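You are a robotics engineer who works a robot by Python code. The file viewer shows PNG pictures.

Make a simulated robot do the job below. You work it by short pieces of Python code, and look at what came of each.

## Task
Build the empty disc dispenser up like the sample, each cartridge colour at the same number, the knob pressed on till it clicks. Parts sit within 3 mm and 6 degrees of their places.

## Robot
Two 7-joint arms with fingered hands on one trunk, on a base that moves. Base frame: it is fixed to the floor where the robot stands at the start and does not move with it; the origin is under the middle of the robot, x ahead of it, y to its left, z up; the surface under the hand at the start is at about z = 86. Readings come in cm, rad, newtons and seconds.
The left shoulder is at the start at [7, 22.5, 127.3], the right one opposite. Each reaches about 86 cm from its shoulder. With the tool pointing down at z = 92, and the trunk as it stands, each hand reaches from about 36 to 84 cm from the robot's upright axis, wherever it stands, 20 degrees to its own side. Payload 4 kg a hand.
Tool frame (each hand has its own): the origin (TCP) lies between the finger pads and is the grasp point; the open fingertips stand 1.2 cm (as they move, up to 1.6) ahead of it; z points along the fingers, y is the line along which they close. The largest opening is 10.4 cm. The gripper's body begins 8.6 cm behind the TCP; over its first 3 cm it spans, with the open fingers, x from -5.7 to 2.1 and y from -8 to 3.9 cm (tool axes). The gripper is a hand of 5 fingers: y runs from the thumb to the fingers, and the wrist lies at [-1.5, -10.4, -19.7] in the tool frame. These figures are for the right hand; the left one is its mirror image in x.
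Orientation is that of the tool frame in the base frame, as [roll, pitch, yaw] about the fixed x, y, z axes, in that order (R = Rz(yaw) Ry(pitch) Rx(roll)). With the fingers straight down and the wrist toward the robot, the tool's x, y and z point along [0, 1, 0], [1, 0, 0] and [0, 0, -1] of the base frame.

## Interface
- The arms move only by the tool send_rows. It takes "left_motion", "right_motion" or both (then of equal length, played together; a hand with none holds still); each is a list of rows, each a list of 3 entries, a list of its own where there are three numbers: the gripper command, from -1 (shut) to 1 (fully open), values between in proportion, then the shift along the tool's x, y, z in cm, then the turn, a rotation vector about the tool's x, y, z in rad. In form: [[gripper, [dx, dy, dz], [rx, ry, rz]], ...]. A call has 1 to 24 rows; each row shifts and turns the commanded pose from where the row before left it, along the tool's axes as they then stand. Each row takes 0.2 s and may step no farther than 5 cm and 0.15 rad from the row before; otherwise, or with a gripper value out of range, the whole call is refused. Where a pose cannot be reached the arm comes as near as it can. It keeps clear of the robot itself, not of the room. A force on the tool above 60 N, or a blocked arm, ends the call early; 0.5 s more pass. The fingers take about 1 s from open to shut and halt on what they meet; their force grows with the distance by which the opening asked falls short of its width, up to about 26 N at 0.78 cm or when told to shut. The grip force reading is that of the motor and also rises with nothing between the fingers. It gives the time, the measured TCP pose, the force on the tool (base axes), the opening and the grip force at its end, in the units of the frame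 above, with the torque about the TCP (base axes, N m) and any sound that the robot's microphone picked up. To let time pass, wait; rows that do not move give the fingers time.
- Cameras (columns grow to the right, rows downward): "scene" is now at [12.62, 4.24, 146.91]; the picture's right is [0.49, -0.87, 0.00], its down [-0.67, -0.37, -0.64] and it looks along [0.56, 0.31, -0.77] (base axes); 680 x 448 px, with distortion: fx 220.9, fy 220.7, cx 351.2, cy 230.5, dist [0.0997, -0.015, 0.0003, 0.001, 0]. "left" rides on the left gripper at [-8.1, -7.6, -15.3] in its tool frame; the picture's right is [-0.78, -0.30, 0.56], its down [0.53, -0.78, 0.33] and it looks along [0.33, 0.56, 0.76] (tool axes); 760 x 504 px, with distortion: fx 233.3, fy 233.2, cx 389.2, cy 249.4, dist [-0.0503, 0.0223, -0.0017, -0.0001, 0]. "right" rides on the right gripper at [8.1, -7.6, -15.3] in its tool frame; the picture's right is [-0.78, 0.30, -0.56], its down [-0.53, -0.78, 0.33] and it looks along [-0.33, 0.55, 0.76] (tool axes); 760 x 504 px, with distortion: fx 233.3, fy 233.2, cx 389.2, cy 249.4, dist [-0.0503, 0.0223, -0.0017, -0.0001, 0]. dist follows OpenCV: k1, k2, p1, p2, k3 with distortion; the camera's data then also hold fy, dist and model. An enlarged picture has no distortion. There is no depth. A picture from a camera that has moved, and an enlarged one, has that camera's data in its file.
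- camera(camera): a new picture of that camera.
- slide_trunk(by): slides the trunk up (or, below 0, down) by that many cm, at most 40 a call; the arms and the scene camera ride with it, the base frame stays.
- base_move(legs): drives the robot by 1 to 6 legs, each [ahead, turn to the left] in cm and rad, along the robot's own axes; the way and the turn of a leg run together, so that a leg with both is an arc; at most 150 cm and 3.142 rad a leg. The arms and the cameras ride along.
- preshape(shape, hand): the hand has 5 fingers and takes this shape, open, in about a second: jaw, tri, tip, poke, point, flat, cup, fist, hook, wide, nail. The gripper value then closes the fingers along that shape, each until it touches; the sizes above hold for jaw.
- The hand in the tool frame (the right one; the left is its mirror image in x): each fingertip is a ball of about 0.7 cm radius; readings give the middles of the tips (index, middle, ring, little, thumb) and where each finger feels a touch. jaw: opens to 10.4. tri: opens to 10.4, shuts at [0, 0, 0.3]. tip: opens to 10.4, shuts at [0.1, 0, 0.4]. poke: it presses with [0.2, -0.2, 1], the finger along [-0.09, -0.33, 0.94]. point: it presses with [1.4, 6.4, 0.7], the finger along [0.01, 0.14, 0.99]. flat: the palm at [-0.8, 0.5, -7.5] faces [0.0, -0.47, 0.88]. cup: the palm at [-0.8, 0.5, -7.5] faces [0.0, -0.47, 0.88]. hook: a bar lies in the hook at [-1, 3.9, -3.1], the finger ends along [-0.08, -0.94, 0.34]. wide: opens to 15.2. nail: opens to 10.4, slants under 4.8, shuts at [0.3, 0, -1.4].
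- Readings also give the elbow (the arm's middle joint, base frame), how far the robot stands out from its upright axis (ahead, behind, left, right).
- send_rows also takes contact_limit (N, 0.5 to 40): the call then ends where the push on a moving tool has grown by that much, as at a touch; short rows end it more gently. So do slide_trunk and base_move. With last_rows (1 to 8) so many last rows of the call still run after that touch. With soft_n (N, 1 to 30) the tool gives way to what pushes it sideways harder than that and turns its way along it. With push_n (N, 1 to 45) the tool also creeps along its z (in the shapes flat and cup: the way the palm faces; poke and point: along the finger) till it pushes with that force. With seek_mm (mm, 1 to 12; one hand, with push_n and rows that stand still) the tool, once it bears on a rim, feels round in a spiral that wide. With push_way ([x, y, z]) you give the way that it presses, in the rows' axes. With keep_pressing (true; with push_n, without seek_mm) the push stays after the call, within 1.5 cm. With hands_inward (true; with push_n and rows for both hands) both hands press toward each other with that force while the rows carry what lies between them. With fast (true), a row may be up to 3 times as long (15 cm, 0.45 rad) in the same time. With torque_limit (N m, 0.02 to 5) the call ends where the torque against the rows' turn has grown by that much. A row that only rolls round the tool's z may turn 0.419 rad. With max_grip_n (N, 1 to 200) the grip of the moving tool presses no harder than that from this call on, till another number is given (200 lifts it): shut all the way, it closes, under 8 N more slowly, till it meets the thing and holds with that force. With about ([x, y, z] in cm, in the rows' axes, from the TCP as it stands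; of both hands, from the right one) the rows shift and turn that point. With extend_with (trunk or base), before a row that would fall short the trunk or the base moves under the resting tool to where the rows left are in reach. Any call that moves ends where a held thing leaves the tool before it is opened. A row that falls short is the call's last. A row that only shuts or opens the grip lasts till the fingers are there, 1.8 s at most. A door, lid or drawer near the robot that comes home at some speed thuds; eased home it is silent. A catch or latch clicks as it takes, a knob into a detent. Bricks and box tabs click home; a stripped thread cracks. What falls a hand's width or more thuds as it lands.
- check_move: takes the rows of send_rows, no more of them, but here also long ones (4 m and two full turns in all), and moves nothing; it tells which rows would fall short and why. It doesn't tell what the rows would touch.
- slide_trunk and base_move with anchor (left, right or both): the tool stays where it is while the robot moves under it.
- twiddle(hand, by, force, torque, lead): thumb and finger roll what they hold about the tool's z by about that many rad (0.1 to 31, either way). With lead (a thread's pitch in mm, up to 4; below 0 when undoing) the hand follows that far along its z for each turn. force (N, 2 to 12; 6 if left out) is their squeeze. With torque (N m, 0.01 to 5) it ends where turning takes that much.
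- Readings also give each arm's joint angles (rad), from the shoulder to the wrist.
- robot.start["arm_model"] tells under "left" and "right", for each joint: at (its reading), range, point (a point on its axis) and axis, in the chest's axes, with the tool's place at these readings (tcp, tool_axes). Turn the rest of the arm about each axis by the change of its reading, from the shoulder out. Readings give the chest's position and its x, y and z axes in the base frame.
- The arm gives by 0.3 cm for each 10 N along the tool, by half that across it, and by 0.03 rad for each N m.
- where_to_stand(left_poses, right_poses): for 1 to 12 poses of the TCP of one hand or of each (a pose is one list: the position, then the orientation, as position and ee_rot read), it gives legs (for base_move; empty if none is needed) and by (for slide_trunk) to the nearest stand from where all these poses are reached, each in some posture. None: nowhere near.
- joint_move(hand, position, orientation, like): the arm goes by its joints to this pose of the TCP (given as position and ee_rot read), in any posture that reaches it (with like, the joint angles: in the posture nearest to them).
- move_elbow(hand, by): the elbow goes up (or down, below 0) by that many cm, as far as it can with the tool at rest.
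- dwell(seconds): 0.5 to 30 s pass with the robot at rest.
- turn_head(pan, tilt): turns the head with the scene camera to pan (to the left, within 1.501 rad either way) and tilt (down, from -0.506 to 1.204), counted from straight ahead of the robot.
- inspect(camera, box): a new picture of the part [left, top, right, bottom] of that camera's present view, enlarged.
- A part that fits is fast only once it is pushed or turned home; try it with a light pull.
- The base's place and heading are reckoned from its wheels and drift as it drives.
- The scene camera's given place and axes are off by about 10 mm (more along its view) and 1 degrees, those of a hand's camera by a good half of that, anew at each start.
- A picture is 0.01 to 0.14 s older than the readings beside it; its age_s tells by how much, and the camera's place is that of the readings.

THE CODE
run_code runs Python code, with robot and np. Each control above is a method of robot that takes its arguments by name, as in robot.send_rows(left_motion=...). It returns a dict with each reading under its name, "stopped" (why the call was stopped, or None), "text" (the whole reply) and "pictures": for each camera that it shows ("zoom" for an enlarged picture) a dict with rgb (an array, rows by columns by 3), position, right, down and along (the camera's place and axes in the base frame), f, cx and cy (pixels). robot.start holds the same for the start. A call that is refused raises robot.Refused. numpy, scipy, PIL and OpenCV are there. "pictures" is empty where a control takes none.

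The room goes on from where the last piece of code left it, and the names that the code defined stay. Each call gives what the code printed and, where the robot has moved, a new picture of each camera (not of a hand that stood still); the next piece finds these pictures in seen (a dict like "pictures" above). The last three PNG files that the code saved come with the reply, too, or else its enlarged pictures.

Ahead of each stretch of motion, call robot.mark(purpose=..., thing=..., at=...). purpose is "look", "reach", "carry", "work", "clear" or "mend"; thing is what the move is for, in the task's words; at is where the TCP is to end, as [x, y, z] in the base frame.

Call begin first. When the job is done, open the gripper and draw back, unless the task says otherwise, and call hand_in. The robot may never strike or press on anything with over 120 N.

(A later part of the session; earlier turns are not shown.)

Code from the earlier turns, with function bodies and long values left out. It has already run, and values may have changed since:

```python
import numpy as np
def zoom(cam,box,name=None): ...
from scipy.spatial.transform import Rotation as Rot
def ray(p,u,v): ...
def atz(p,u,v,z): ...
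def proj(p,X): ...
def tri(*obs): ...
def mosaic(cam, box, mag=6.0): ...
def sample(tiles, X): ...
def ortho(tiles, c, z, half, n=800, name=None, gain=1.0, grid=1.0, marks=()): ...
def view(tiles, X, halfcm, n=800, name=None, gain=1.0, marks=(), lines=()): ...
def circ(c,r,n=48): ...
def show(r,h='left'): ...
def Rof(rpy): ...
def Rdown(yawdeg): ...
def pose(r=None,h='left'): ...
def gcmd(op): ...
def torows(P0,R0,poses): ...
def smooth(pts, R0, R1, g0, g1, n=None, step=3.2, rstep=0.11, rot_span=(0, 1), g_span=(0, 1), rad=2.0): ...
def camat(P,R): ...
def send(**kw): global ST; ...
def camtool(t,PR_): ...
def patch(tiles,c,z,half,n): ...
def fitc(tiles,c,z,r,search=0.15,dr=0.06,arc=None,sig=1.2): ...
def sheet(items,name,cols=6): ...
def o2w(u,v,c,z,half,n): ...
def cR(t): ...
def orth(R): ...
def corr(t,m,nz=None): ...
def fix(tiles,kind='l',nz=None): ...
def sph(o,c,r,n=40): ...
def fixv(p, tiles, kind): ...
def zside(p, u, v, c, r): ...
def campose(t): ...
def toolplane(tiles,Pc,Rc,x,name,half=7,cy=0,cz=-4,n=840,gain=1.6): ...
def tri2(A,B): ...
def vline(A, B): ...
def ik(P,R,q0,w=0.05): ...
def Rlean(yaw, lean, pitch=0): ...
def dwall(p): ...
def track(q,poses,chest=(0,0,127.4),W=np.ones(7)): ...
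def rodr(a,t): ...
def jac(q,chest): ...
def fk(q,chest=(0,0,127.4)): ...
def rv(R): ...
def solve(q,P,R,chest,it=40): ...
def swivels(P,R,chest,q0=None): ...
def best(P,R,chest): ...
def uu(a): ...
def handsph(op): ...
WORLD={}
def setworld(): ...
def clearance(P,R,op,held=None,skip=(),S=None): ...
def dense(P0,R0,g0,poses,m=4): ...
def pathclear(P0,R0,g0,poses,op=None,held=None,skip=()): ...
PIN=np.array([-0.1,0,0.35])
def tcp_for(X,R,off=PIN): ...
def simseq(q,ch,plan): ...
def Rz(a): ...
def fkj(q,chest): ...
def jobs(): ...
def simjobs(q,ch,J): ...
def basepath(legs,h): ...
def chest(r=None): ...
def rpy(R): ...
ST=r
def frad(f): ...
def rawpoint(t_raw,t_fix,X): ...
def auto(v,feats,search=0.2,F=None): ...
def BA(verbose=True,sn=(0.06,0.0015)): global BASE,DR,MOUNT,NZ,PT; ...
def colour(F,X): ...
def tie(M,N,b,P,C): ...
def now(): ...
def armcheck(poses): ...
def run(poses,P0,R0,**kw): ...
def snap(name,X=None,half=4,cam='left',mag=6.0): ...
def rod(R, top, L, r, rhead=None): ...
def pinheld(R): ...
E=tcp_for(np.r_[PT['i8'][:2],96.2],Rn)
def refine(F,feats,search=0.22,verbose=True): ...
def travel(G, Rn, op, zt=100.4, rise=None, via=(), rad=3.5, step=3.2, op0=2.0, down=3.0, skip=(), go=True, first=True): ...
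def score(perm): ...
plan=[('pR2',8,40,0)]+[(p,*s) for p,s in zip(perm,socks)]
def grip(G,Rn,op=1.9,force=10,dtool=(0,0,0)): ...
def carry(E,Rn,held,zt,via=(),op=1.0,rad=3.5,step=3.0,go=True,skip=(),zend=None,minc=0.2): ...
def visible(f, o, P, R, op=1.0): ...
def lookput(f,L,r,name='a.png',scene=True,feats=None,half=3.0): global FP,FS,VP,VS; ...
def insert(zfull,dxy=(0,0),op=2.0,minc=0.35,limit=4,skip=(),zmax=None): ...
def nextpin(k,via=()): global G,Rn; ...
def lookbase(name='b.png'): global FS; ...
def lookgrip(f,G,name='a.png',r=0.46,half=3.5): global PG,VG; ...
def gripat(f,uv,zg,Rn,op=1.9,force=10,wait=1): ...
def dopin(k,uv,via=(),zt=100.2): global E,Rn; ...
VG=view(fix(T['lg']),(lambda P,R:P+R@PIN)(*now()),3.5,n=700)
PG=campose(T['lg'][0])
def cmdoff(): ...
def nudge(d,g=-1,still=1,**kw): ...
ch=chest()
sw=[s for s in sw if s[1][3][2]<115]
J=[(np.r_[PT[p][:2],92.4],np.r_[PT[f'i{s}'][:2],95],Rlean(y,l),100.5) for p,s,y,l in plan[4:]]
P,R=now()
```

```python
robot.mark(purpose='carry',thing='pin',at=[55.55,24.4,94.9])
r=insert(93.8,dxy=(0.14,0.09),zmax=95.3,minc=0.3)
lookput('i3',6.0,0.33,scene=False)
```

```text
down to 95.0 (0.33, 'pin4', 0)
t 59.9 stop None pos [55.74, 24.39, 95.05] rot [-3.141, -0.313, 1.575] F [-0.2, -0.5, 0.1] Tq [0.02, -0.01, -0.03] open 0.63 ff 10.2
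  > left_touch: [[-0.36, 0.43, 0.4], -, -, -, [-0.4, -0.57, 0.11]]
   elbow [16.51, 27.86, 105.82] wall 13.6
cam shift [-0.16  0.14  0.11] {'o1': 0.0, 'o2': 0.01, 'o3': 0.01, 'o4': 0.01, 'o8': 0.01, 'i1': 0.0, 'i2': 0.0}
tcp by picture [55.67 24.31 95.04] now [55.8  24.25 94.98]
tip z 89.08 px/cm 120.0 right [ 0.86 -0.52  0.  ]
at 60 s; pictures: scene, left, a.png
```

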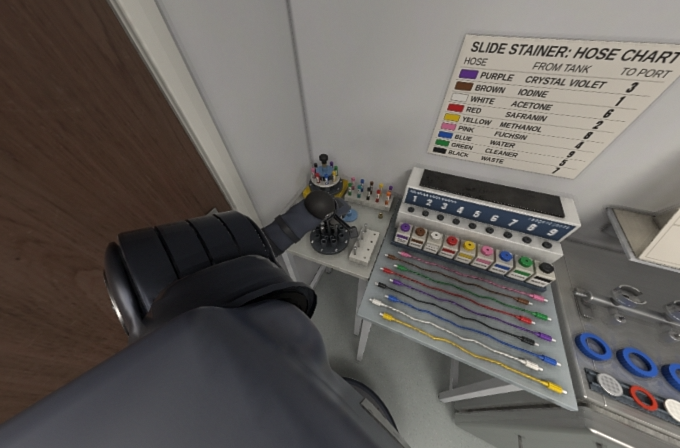

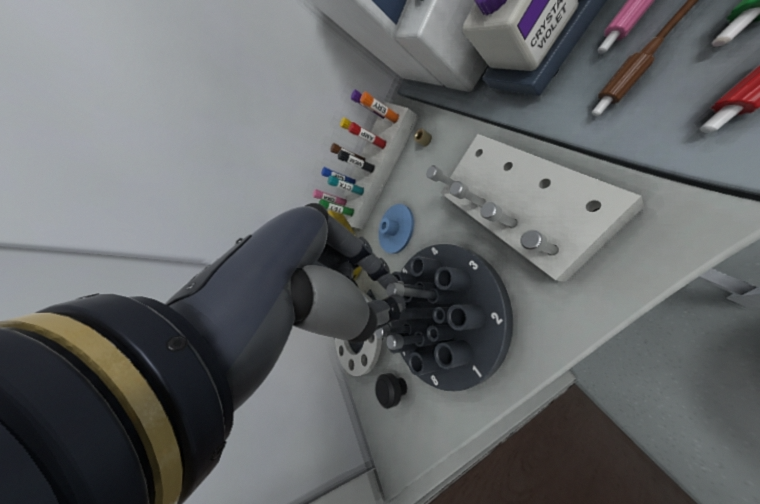

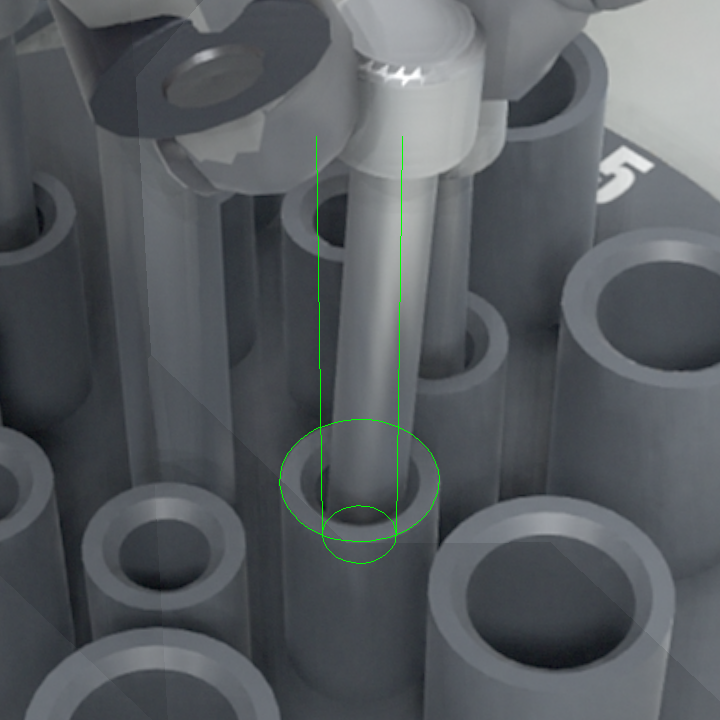

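```python
pin,s,yaw,lean=plan[4]; Rn=Rlean(yaw,lean); G=tcp_for(np.r_[PT[pin][:2],92.0],Rn)
robot.mark(purpose='reach',thing='pin',at=G.tolist())
travel(G+[0,0,3.2],Rn,2.3,zt=100.2,down=1.5)
WORLD['pin3']=(*PT['i3'][:2],0.6,86,93.62)
ch=chest(); sw=swivels(*pose(),ch,np.array(ST['left_joint angles'])); sw=[s for s in sw if s[1][3][2]<112]; sw.sort(key=lambda t:t[1][3][1])
J=[(np.r_[PT[p][:2],92.4],np.r_[PT[f'i{s}'][:2],95],Rlean(y,l),100.5) for p,s,y,l in plan[4:]]
for qq,p in sw[6::2]:
    r_=simjobs(qq,ch,J); print(p[3],qq,r_[:,0],r_[:,1])
lookbase()
```

```text
9 clear (0.39, 'pin4', 0) [55.8 24.3 95. ] {'wall': 13.5, 'axis': 41.3, 'err': 0.0, 'lim': 0.31}
t 62.9 stop None pos [63.64, 17.15, 95.39] rot [-3.139, 0.003, 1.393] F [1.4, -0.2, 0.0] Tq [-0.02, -0.01, 0.04] open 2.4 ff 0.0
   elbow [24.56, 25.79, 105.25] wall 17.7
[ 33.17   0.42 103.3 ] [ 0.45 -0.18  0.86  1.89  0.02 -1.62 -0.85] [37.38 37.29 25.58 25.34] [27.64 14.48 25.84 28.94]
[ 31.57   3.09 102.02] [ 0.37 -0.11  0.77  1.89  0.1  -1.61 -0.74] [34.73 34.6  25.7  25.48] [27.57 15.64 26.32 28.86]
[ 30.06   6.03 101.12] [ 0.3  -0.02  0.68  1.89  0.18 -1.6  -0.62] [31.83 31.32 25.67 25.44] [28.11 18.09 27.61 28.88]
[ 28.66   9.19 100.63] [ 0.23  0.07  0.59  1.89  0.26 -1.57 -0.51] [28.72 27.51 23.12 22.5 ] [29.27 21.39 29.64 30.82]
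[ 27.43  12.52 100.59] [ 0.17  0.16  0.51  1.89  0.34 -1.54 -0.39] [25.36 23.64 19.81 18.94] [31.01 25.12 32.24 33.57]
[ 26.39  15.96 101.03] [ 0.12  0.27  0.43  1.89  0.42 -1.49 -0.28] [21.88 19.72 16.46 15.42] [33.23 29.01 35.22 36.65]
[ 25.58  19.41 101.95] [ 0.07  0.37  0.35  1.89  0.48 -1.44 -0.17] [18.42 15.94 13.22 12.04] [35.79 32.88 38.39 39.95]
[ 25.04  22.79 103.35] [ 0.03  0.48  0.28  1.89  0.55 -1.37 -0.06] [15.06 12.42 10.19  8.91] [38.55 36.61 41.58 43.08]
[ 24.77  26.01 105.2 ] [ 0.    0.6   0.2   1.89  0.61 -1.31  0.05] [11.92  9.29  7.47  6.11] [41.38 40.13 44.63 46.09]
[ 24.8   28.98 107.46] [-0.02  0.72  0.12  1.89  0.66 -1.23  0.16] [9.11 6.63 5.21 3.81] [44.13 43.37 47.42 48.97]
[ 25.11  31.6  110.05] [-0.04  0.83  0.04  1.89  0.7  -1.15  0.26] [6.73 4.56 3.65 2.47] [46.7  46.32 49.8  50.98]
at 63 s; pictures: scene, left, b.png
```

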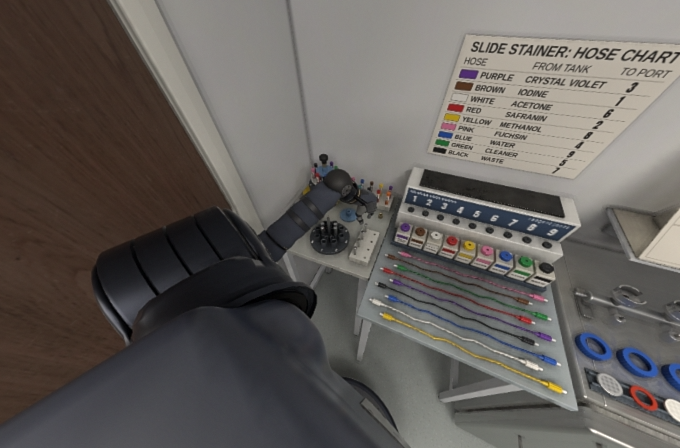

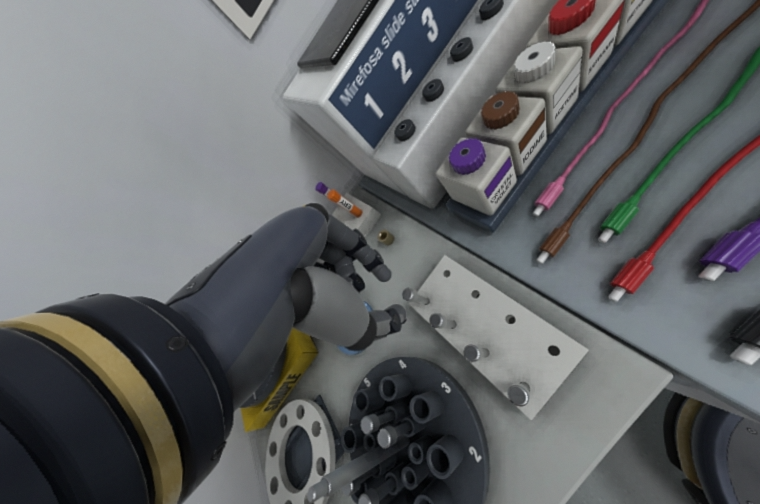

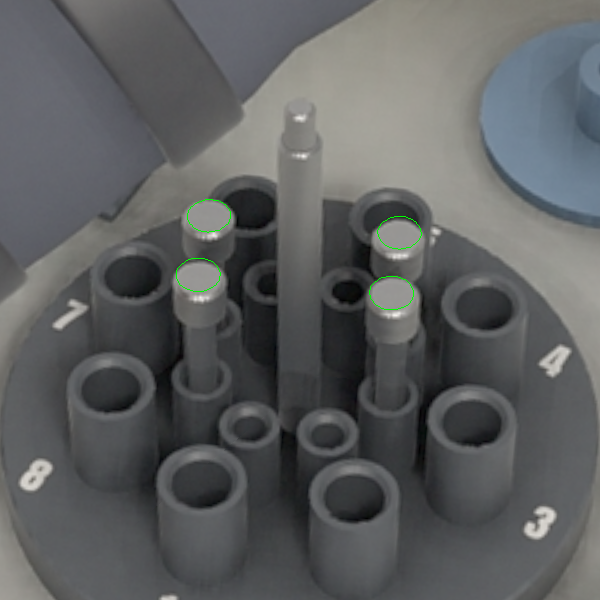

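```python
r=robot.move_elbow(hand='left',by=-3.8); ST=r; show(r); print(r['left_elbow'],r['left_joint angles'])
def down(G,Rn,op,n=4,skip=()):
    P,R=now(); g=gcmd(op); ps=smooth([P,np.r_[G[:2],(P[2]+G[2])/2+0.5],G],R,Rn,g,g,n=n); c=pathclear(P,R,g,ps,skip=skip); print(c[:3],armcheck(ps)); assert c[0]>0.1
    return run(ps,P,R)
down(G,Rn,2.3); lookgrip(pin,G)
```

```text
t 64.0 stop None pos [63.52, 17.28, 95.34] rot [-3.141, 0.003, 1.395] F [0.4, 0.3, -0.5] Tq [-0.01, -0.01, 0.0] open 2.4 ff 0.1
[25.71, 18.58, 101.64] [0.079, 0.347, 0.374, 1.895, 0.471, -1.445, -0.195]
(0.53, 'pL4', 8) {'wall': 25.1, 'axis': 35.2, 'err': 0.01, 'lim': 0.58}
t 65.3 stop None pos [63.87, 16.97, 92.6] rot [-3.141, 0.001, 1.395] F [-0.2, 0.0, 0.1] Tq [-0.01, 0.01, 0.01] open 2.4 ff 0.0
   elbow [24.71, 18.23, 101.37] wall 25.1
at [63.93 16.88 92.58] [63.87 16.97 92.6 ] want [63.87 16.96 92.35] diff(tool) [ 0.07 -0.07  0.23] rot [ 2.73  4.38 -1.99]
expected at px [339.47 339.46]
at 65 s; pictures: scene, left, a.png
```

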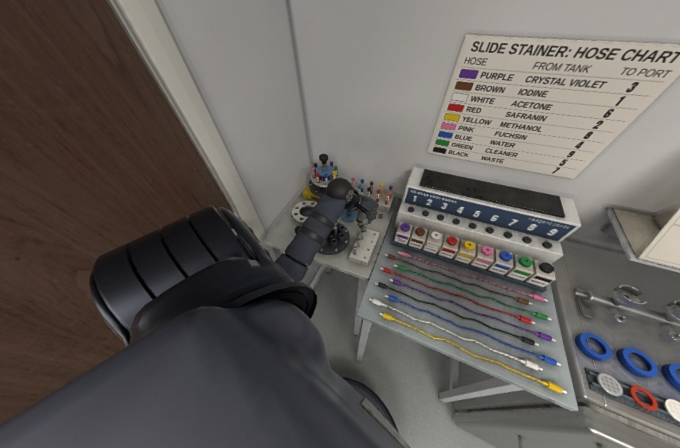

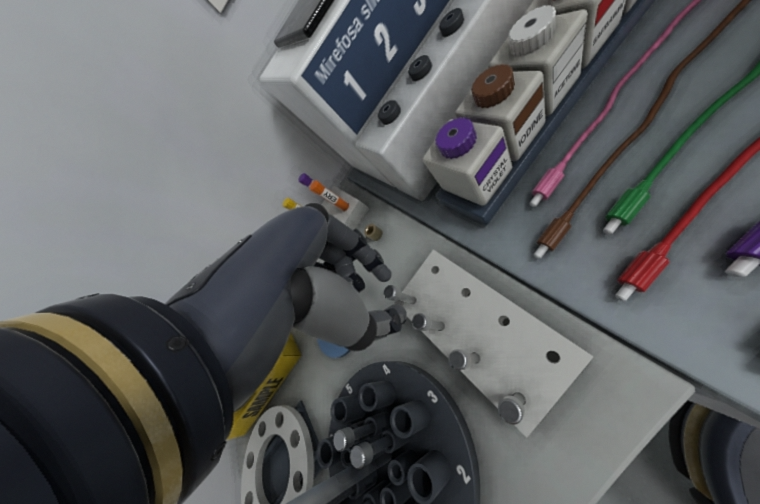

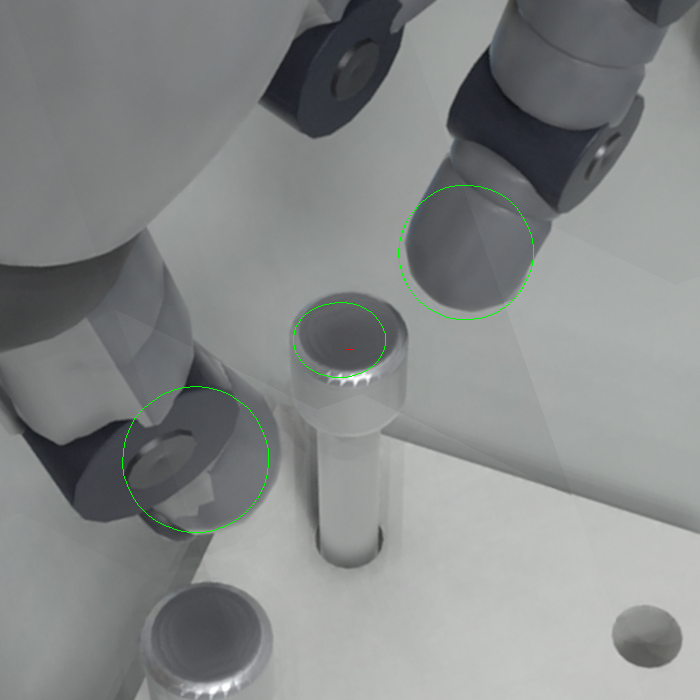

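```python
dopin(4,(344,335),via=[(58.5,26.5,100.4)],zt=100.4)
```

```text
11 clear (0.52, 'i6', 46) [56.  28.5 96.5] {'wall': 18.9, 'axis': 35.8, 'err': 0.0, 'lim': 0.41}
seen offset [ 0.07 -0.    0.  ] step [ 0.08 -0.    0.23]
t 67.2 stop None pos [63.9, 16.98, 92.35] rot [-3.134, -0.003, 1.404] F [0.4, 0.3, 0.7] Tq [-0.01, -0.02, -0.01] open 0.8 ff 4.8
  > left_touch: [[-0.31, 0.57, 0.37], -, -, -, [-0.1, -0.54, 0.32]]
   tips [-0.11, 1.06, 0.36] [0.0, -1.09, 0.3]
11 clear (0.52, 'i6', 46) [56.  28.5 96.5] {'wall': 19.0, 'axis': 35.7, 'err': 0.0, 'lim': 0.41}
t 69.8 stop None pos [56.16, 28.65, 96.49] rot [3.141, -0.002, 1.394] F [-0.1, 0.0, 0.1] Tq [0.04, 0.0, -0.01] open 0.85 ff 4.9
  > left_touch: [[-0.17, 0.55, 0.4], -, -, -, [-0.1, -0.61, 0.3]]
   elbow [19.81, 21.98, 102.6] wall 20.2
cam shift [-0.07  0.05  0.18] {'o1': 0.01, 'o2': 0.0, 'o3': 0.01, 'o4': 0.01, 'o5': 0.01, 'o7': 0.0, 'o8': 0.01, 'i1': 0.0}
tcp by picture [56.14 28.67 96.42] now [56.19 28.63 96.34]
tip z 90.47 px/cm 120.0 right [ 0.59 -0.81  0.  ]
at 70 s; pictures: scene, left, a.png, b.png
```

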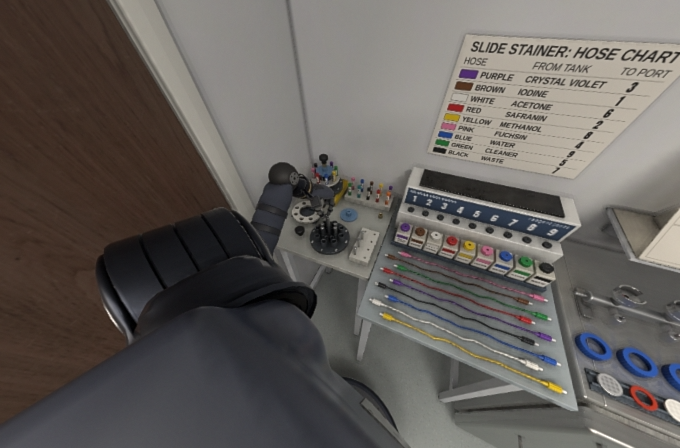

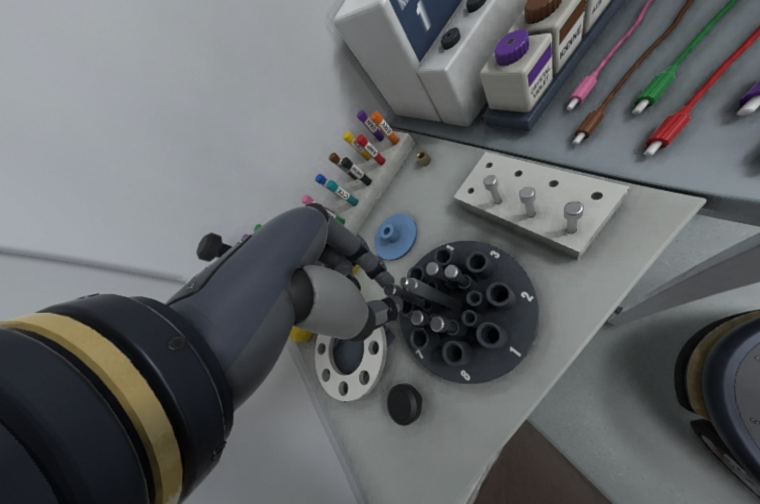

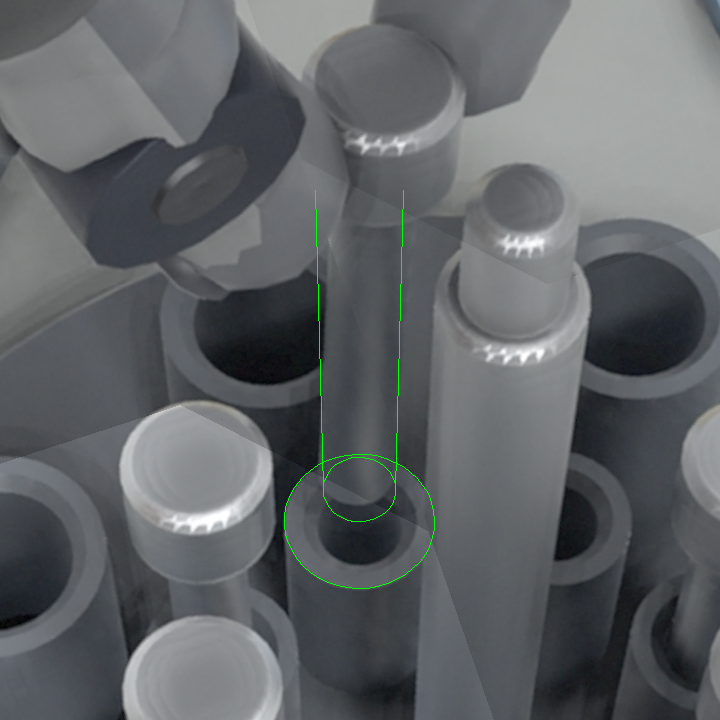

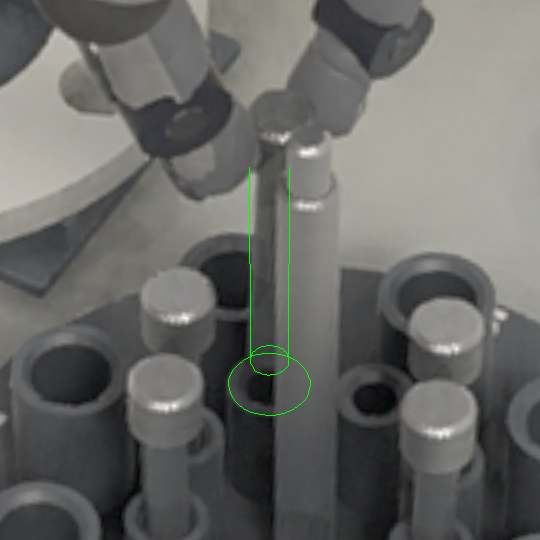

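```python
r=insert(93.8,dxy=(-0.14,-0.15),zmax=95.3,minc=0.3)
if r['stopped'] is None: nextpin(5,via=[(55,22,101)])
```

```text
down to 94.95 (0.33, 'pin7', 8)
t 71.1 stop None pos [55.79, 28.38, 95.13] rot [3.141, -0.002, 1.394] F [1.2, -0.1, -0.8] Tq [-0.02, -0.02, 0.02] open 0.96 ff 4.5
  > left_touch: [[-0.27, 0.6, 0.33], -, -, -, [-0.16, -0.6, 0.35]]
   elbow [19.22, 21.23, 102.41] wall 20.8
12 clear (0.39, 'pin7', 8) [55.8 28.3 95. ] {'wall': 19.2, 'axis': 31.4, 'err': 0.0, 'lim': 0.16}
t 74.7 stop None pos [53.52, 14.3, 92.48] rot [-3.14, -0.348, 1.042] F [0.3, -0.9, -0.3] Tq [-0.01, 0.02, 0.01] open 2.33 ff 0.2
   elbow [12.47, 18.55, 101.66] wall 21.6
at [53.46 14.2  92.33] [53.52 14.3  92.48] want [53.4  14.07 92.36] diff(tool) [-0.12  0.01 -0.07] rot [ 1.29  0.46 -3.81]
expected at px [358.01 322.08]
at 75 s; pictures: scene, left, a.png, b.png
```

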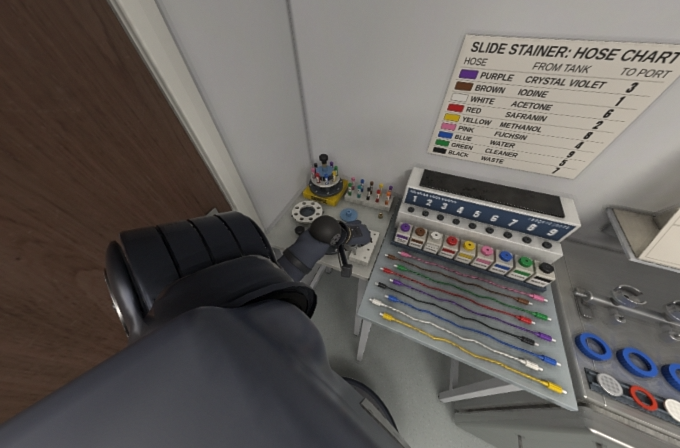

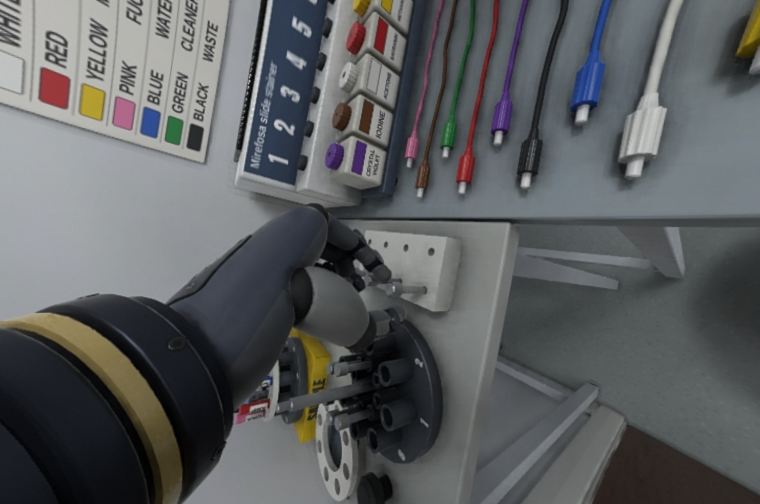

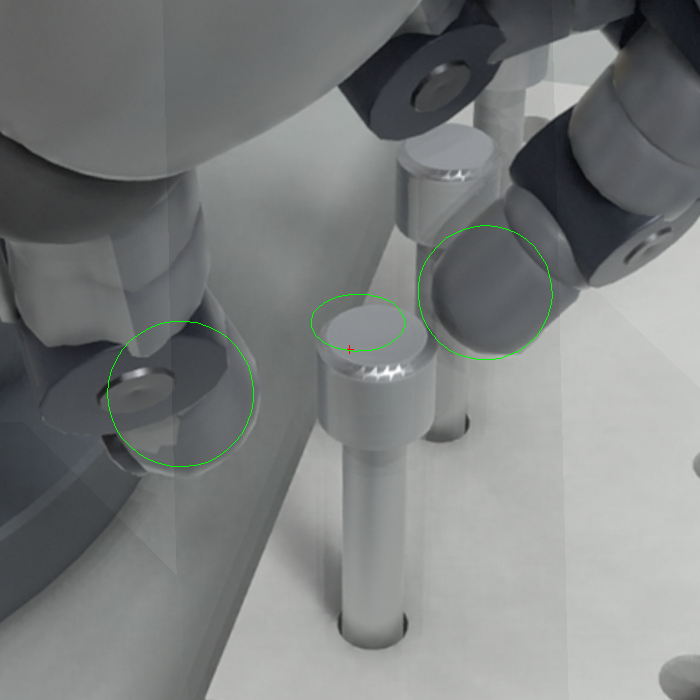

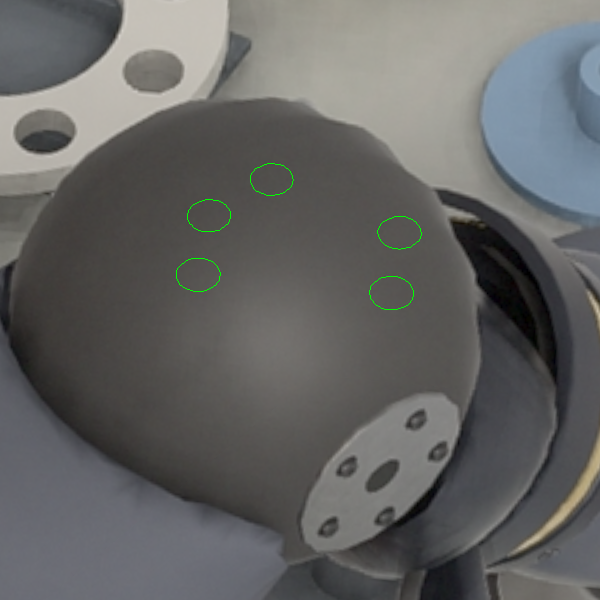

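```python
def gripat(f,uv,zg,Rn,op=1.9,force=10,wait=1):
    P,R=PG; Pm=pose()[0]; d=0.5*(Pm-P); P=P+d; V=dict(VG,position=VG['position']+d)
    X=atz(V,uv[0]-5,uv[1],PT[f][2]) if uv is not None else PT[f]; X=0.75*X+0.25*PT[f]
    G=tcp_for(np.r_[X[:2],zg],Rn); print('seen offset',X-PT[f],'step',R.T@(G-P))
    r=send(left_motion=torows(P,R,[(G,Rn,gcmd(op))])+[[-1,[0,0,0],[0,0,0]]]*(1+wait),max_grip_n=force); print('   tips',r['left_fingertips'][0],r['left_fingertips'][4]); return r
dopin(5,(377,334),zt=99.6)
```

```text
8 clear (0.52, 'i2', 46) [53.5 24.3 96.5] {'wall': 17.0, 'axis': 32.0, 'err': 0.0, 'lim': 0.16}
seen offset [ 0.01 -0.09  0.  ] step [-0.27  0.06 -0.05]
t 76.2 stop None pos [53.5, 14.0, 92.63] rot [3.141, -0.349, 1.05] F [0.0, 0.2, -0.3] Tq [0.0, -0.02, -0.03] open 0.96 ff 7.2
  > left_touch: [[-0.25, 0.46, 0.31], -, -, -, [-0.24, -0.73, 0.23]]
   tips [-0.09, 0.9, 0.44] [0.05, -1.18, 0.24]
8 clear (0.52, 'i2', 46) [53.5 24.3 96.5] {'wall': 17.0, 'axis': 31.7, 'err': 0.0, 'lim': 0.15}
t 78.2 stop None pos [53.29, 24.17, 96.45] rot [3.14, -0.349, 1.051] F [-0.4, 0.7, -0.1] Tq [0.01, 0.02, 0.03] open 0.63 ff 4.6
  > left_touch: [[-0.19, 0.43, 0.34], -, -, -, [-0.09, -0.77, 0.32]]
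   elbow [12.96, 22.98, 103.4] wall 17.5
cam shift [-0.09  0.27 -0.  ] {'o1': 0.0, 'o2': 0.0, 'o3': 0.0, 'o4': 0.01, 'o7': 0.0, 'o8': 0.01, 'i1': 0.0, 'i5': 0.61}
tcp by picture [53.21 24.15 96.39] now [53.3  24.   96.42]
tip z 90.43 px/cm 120.0 right [ 0.48 -0.88  0.  ]
at 78 s; pictures: scene, left, a.png, b.png
```

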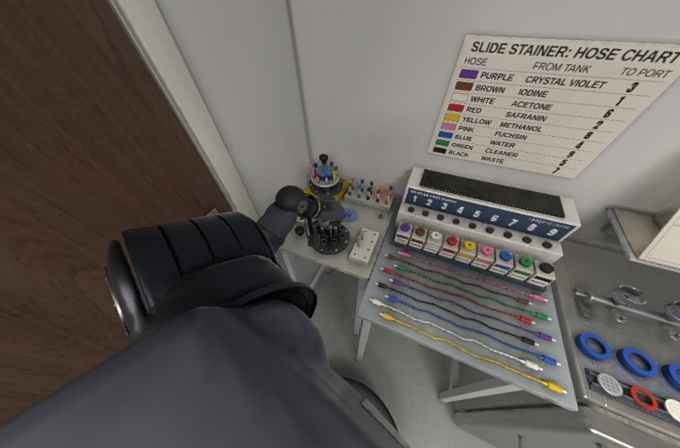

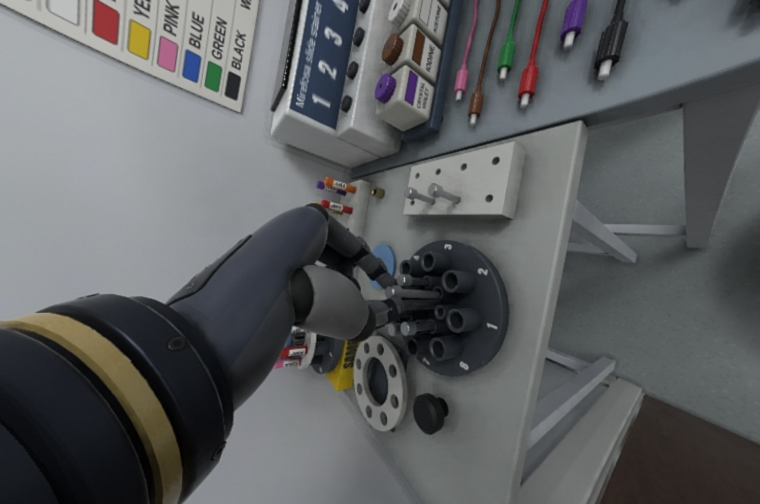

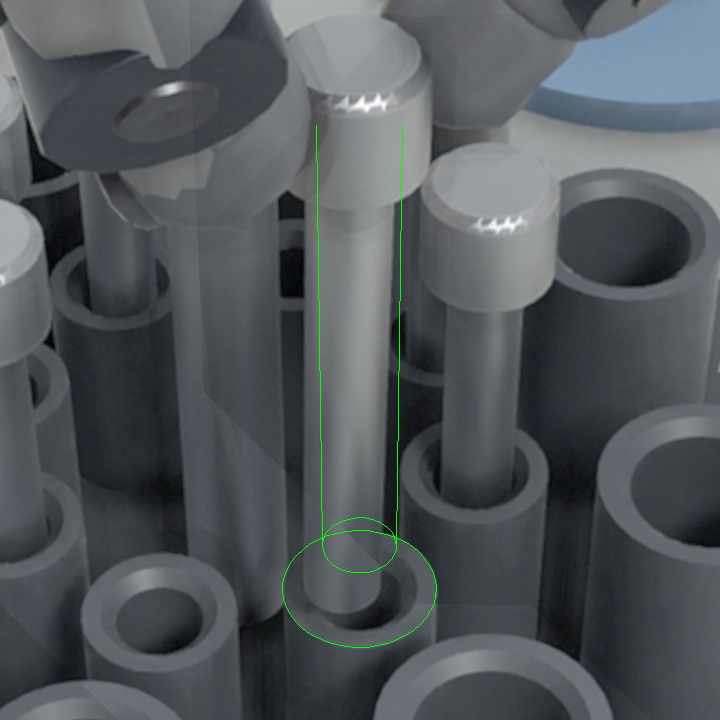

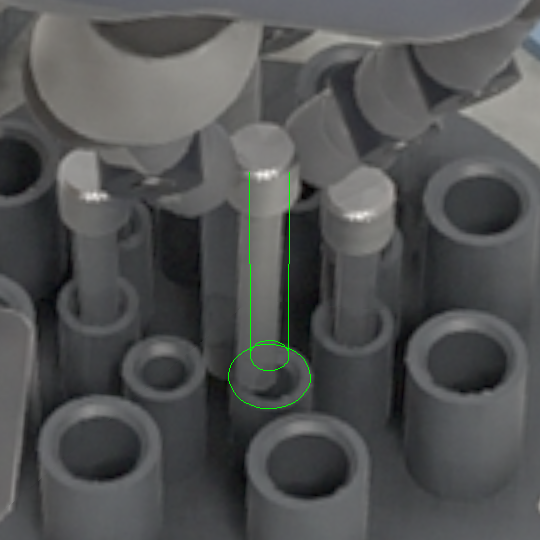

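```python
def insert(zfull,dxy=(0,0),op=2.0,minc=0.35,limit=4,skip=(),zmax=None,stepz=0.5):
    P,R=now(); z=zfull; dxy=np.array(dxy,float)
    while clearance(np.r_[P[:2]+dxy,z],R,op,skip=skip)[0]<minc and z<P[2]-0.2: z+=0.05
    print('down to',round(z,2),clearance(np.r_[P[:2]+dxy,z],R,op,skip=skip)); assert zmax is None or z<=zmax
    d=P[2]-z; n=max(3,int(np.ceil(d/stepz)))
    ps=[(np.r_[P[:2]+dxy,P[2]-0.02],R,-1),(np.r_[P[:2]+dxy,P[2]-0.2],R,-1)]+[(np.r_[P[:2]+dxy,P[2]-0.2-(d-0.2)*i/n],R,-1) for i in range(1,n+1)]
    return run(ps,P,R,contact_limit=limit)
r=insert(93.8,dxy=(0.29,-0.01),zmax=95.3,minc=0.3)
if r['stopped'] is None: nextpin(6)
```

```text
down to 94.95 (0.3, 'pin3', 0)
t 79.7 stop None pos [53.66, 24.36, 94.93] rot [3.141, -0.349, 1.05] F [-0.8, 0.3, -0.6] Tq [-0.02, 0.02, -0.02] open 0.63 ff 4.4
  > left_touch: [[-0.19, 0.58, 0.42], -, -, -, [-0.05, -0.69, 0.37]]
   elbow [12.93, 22.53, 103.46] wall 17.9
11 clear (0.2, 'pin3', 0) [53.7 24.3 94.9] {'wall': 16.4, 'axis': 35.7, 'err': 0.0, 'lim': 0.3}
t 83.4 stop None pos [56.86, 15.2, 92.38] rot [3.141, 0.0, 0.783] F [0.4, -1.0, -0.2] Tq [0.02, -0.04, -0.04] open 1.8 ff 0.1
   elbow [20.88, 22.87, 103.22] wall 19.6
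at [56.91 14.93 92.3 ] [56.86 15.2  92.38] want [56.98 15.1  92.35] diff(tool) [ 0.18 -0.08 -0.05] rot [ 0.65  1.97 -1.77]
expected at px [331.37 316.32]
at 83 s; pictures: scene, left, a.png, b.png
```

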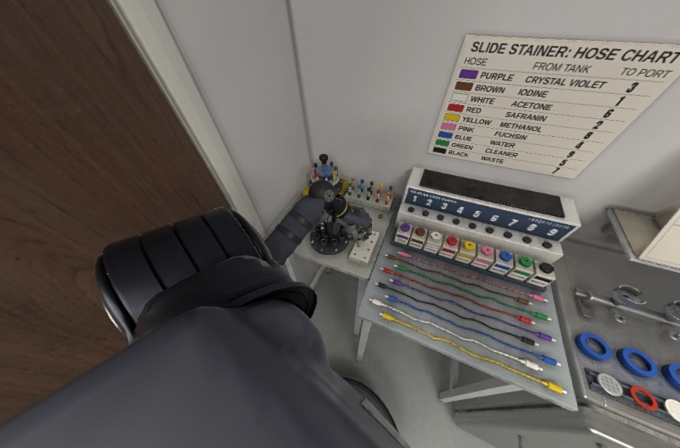

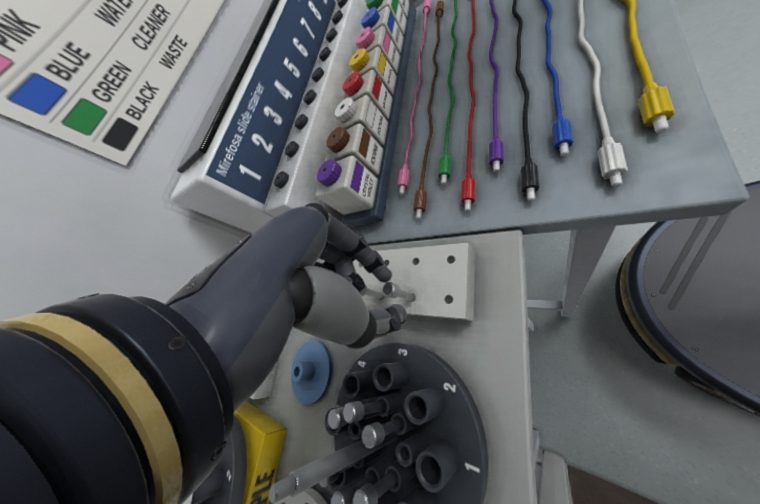

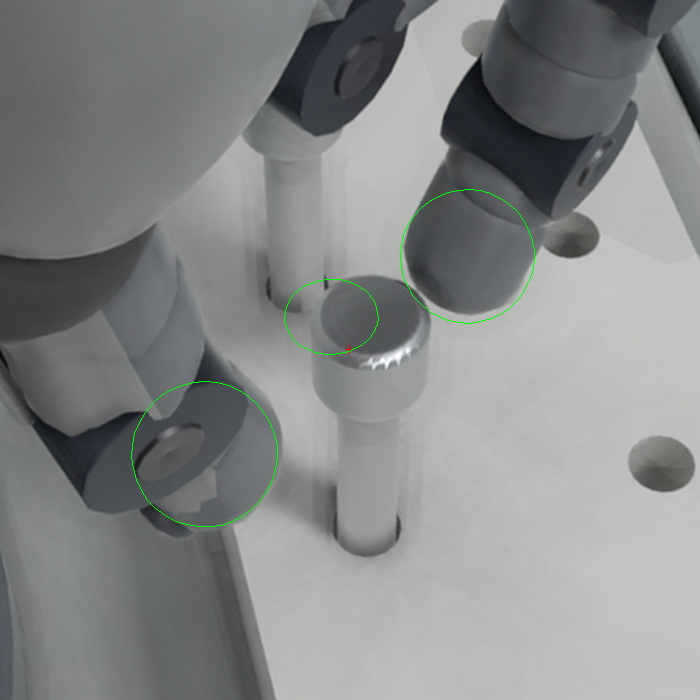

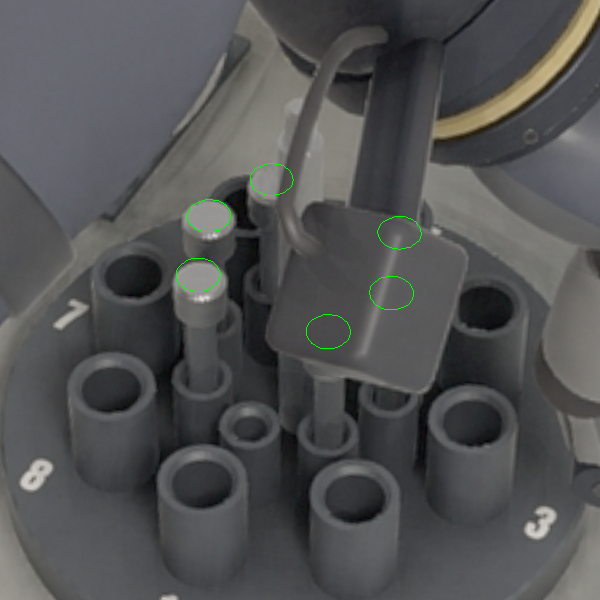

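```python
def gripat(f,uv,zg,Rn,op=1.8,force=10,wait=1):
    global ZG
    P,R=PG; Pm=pose()[0]; d=np.array([0,0,0.6*(Pm-P)[2]]); P=P+d; V=dict(VG,position=VG['position']+d)
    X=atz(V,uv[0]-5,uv[1],PT[f][2])
    G=tcp_for(np.r_[X[:2],zg],Rn); print('seen offset',X-PT[f],'step',R.T@(G-P))
    r=send(left_motion=torows(P,R,[(G,Rn,gcmd(op))])+[[-1,[0,0,0],[0,0,0]]]*(1+wait),max_grip_n=force); print('   tips',r['left_fingertips'][0],r['left_fingertips'][4])
    P,R=now(); ZG=(0.6*P+0.4*pose()[0]+R@PIN)[2]; print('   pinch height',round(ZG,2)); return r
def dopin(k,uv,via=(),zt=100.2):
    global Rn,E
    pin,s,yaw,lean=plan[k]; Rn=Rlean(yaw,lean); WORLD.pop(pin,None)
    E=tcp_for(np.r_[PT[f'i{s}'][:2],96.2],Rn)
    ps=carry(E,Rn,pinheld(Rn),zt,via,go=False); assert pathclear(*now(),-1,ps,op=1.0,held=pinheld(Rn))[0]>0.2
    r=gripat(pin,uv,92.0,Rn); assert r['left_opening']>0.45 and r['left_finger_force']>3.5
    E[2]+=ZG-92.0
    robot.mark(purpose='carry',thing='pin',at=(E-[0,0,1.6]).tolist())
    carry(E,Rn,pinheld(Rn),zt,via); lookput(f'i{s}',6.0+ZG-92.0,0.33)
dopin(6,(371,314),via=[(58.3,24,100.7)],zt=100.7)
```

```text
10 clear (0.57, 'i5', 46) [57.1 27.  96.6] {'wall': 14.5, 'axis': 38.8, 'err': 0.0, 'lim': 0.37}
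seen offset [ 0.07 -0.34  0.  ] step [-0.01  0.21 -0.  ]
t 84.7 stop None pos [57.22, 14.9, 92.42] rot [3.141, 0.0, 0.783] F [0.2, -0.9, -0.4] Tq [-0.01, -0.02, 0.0] open 0.55 ff 4.9
  > left_touch: [[-0.19, 0.53, 0.43], -, -, -, [-0.27, -0.61, 0.31]]
   tips [-0.08, 0.88, 0.38] [0.05, -1.14, 0.26]
   pinch height 92.05
10 clear (0.62, 'i5', 46) [57.1 27.  96.6] {'wall': 14.5, 'axis': 38.9, 'err': 0.0, 'lim': 0.37}
t 87.2 stop None pos [56.94, 27.15, 96.59] rot [-3.137, -0.007, 0.783] F [0.6, -0.4, -0.5] Tq [0.01, 0.02, -0.02] open 0.35 ff 4.3
  > left_touch: [[-0.4, 0.46, 0.36], -, -, -, [-0.27, -0.62, 0.39]]
   elbow [22.29, 27.77, 106.39] wall 15.2
cam shift [0.   0.22 0.05] {'o1': 0.0, 'o2': 0.01, 'o3': 0.0, 'o6': 0.0, 'o7': 0.0, 'o8': 0.01, 'i1': 0.01}
tcp by picture [56.99 27.15 96.59] now [56.97 27.02 96.56]
tip z 90.59 px/cm 120.0 right [ 0.02 -1.    0.  ]
at 87 s; pictures: scene, left, a.png, b.png
```

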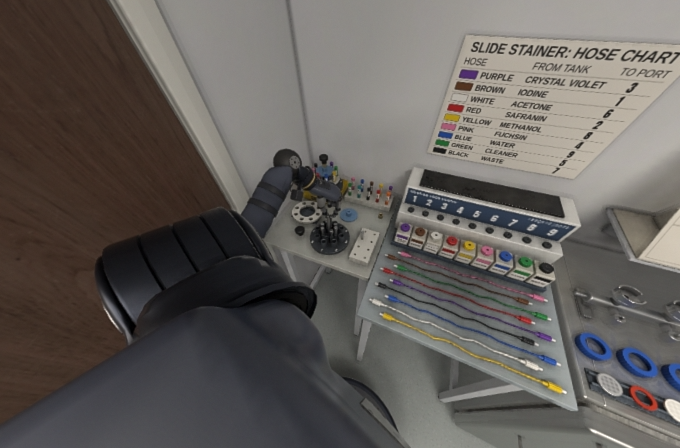

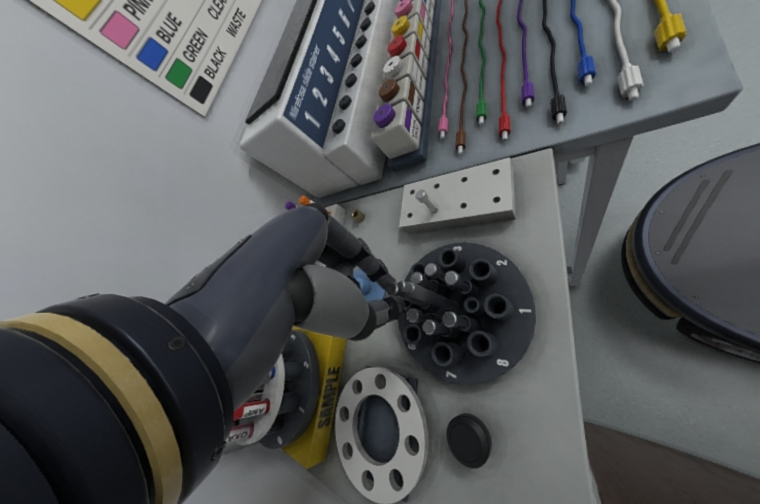

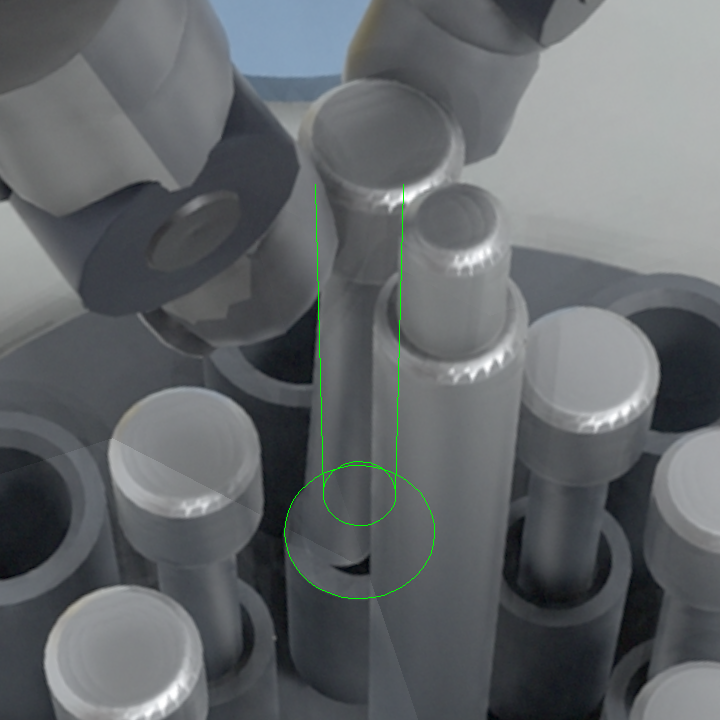

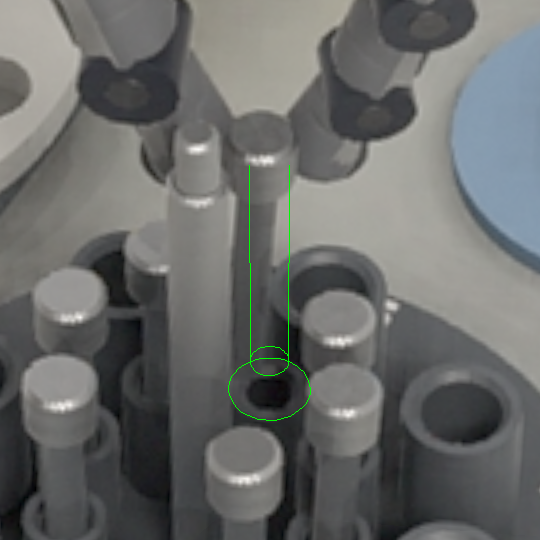

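```python
P,R=now(); R2=R@Rot.from_rotvec([-0.07,0,0]).as_matrix(); P2=P+R@PIN-R2@PIN+[0.12,0.1,-0.1]
print(clearance(P2,R2,1.0),clearance(P2-[0,0,1.5],R2,2.0))
r=run([(P2,R2,-1),(P2,R2,-1)],P,R)
lookput('i5',6.05,0.33)
```

```text
(0.91, 'shaft', 8) (0.23, 'pin6', 8)
t 87.9 stop None pos [57.16, 27.03, 96.48] rot [3.071, -0.005, 0.783] F [-0.2, 0.9, 0.5] Tq [-0.02, -0.04, -0.01] open 0.35 ff 4.9
  > left_touch: [[-0.27, 0.49, 0.41], -, -, -, [-0.33, -0.56, 0.37]]
   elbow [21.5, 27.43, 105.77] wall 15.3
cam shift [-0.06  0.23  0.  ] {'o1': 0.0, 'o2': 0.0, 'o3': 0.01, 'o6': 0.0, 'o7': 0.01, 'o8': 0.01, 'i1': 0.01}
tcp by picture [57.06 27.2  96.46] now [57.14 27.   96.47]
tip z 90.47 px/cm 120.0 right [-0.05 -1.    0.  ]
at 88 s; pictures: scene, left, a.png, b.png
```

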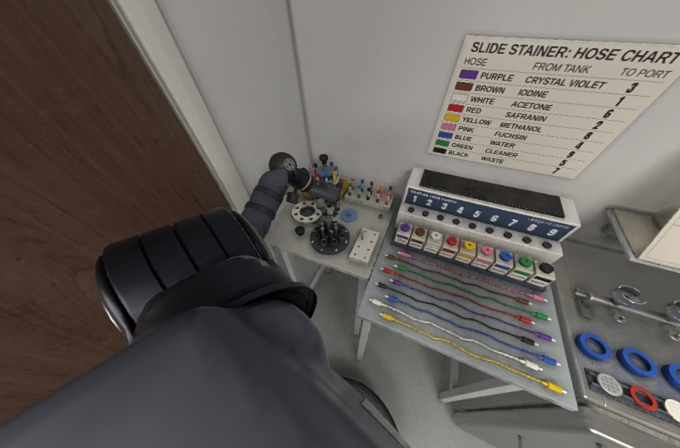

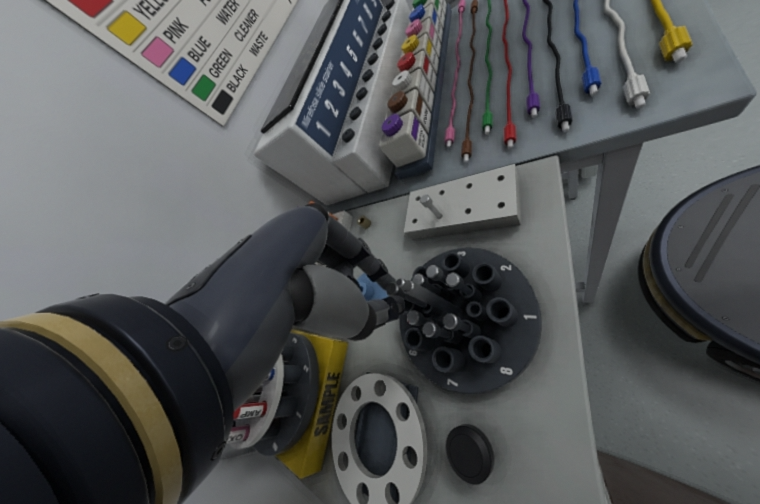

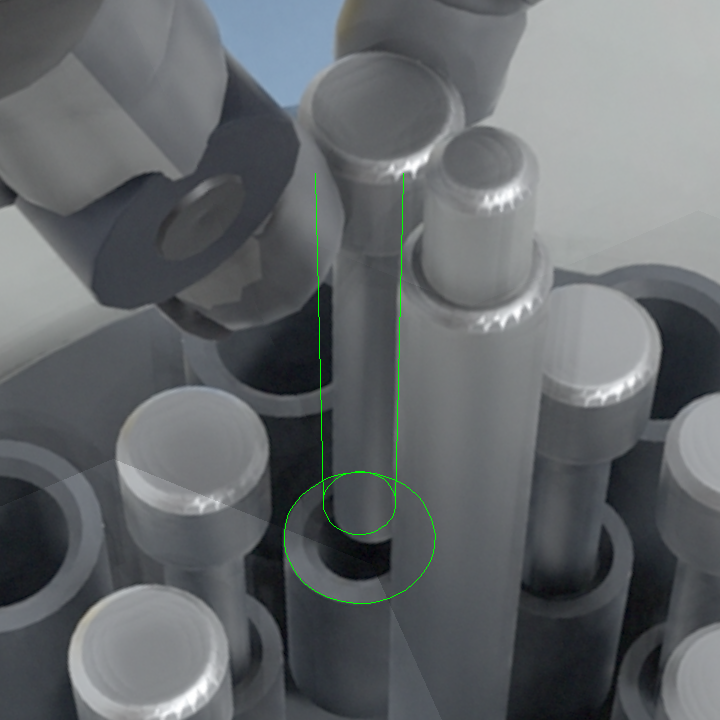

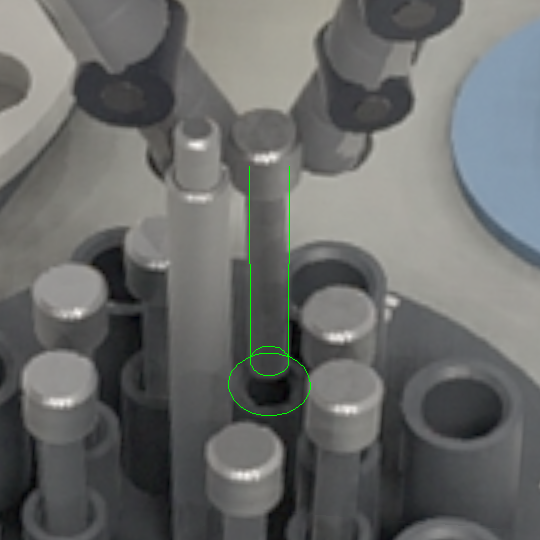

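```python
r=insert(93.8,dxy=(0.07,0.07),zmax=95.35,minc=0.25)
PIN=np.array([0.05,0,0.35])
if r['stopped'] is None: nextpin(7)
```

```text
down to 95.0 (0.26, 'pin6', 8)
t 89.4 stop None pos [57.3, 27.09, 95.1] rot [3.075, -0.004, 0.785] F [0.4, -0.2, -0.5] Tq [0.01, 0.03, -0.06] open 0.34 ff 4.5
  > left_touch: [[-0.29, 0.5, 0.38], -, -, -, [-0.33, -0.61, 0.33]]
   elbow [22.06, 27.19, 105.43] wall 15.7
10 clear (0.33, 'pin6', 8) [57.3 27.1 95.1] {'wall': 15.1, 'axis': 38.0, 'err': 0.0, 'lim': 0.42}
t 92.7 stop None pos [60.39, 15.79, 92.41] rot [-3.138, -0.348, 0.605] F [0.8, 0.2, -0.1] Tq [0.05, 0.0, -0.01] open 2.09 ff 0.1
   elbow [20.3, 23.24, 102.94] wall 19.1
at [60.34 15.68 92.42] [60.39 15.79 92.41] want [60.37 15.93 92.36] diff(tool) [ 0.14 -0.18  0.11] rot [-1.9   1.14 -2.74]
expected at px [332.31 329.85]
at 93 s; pictures: scene, left, a.png, b.png
```

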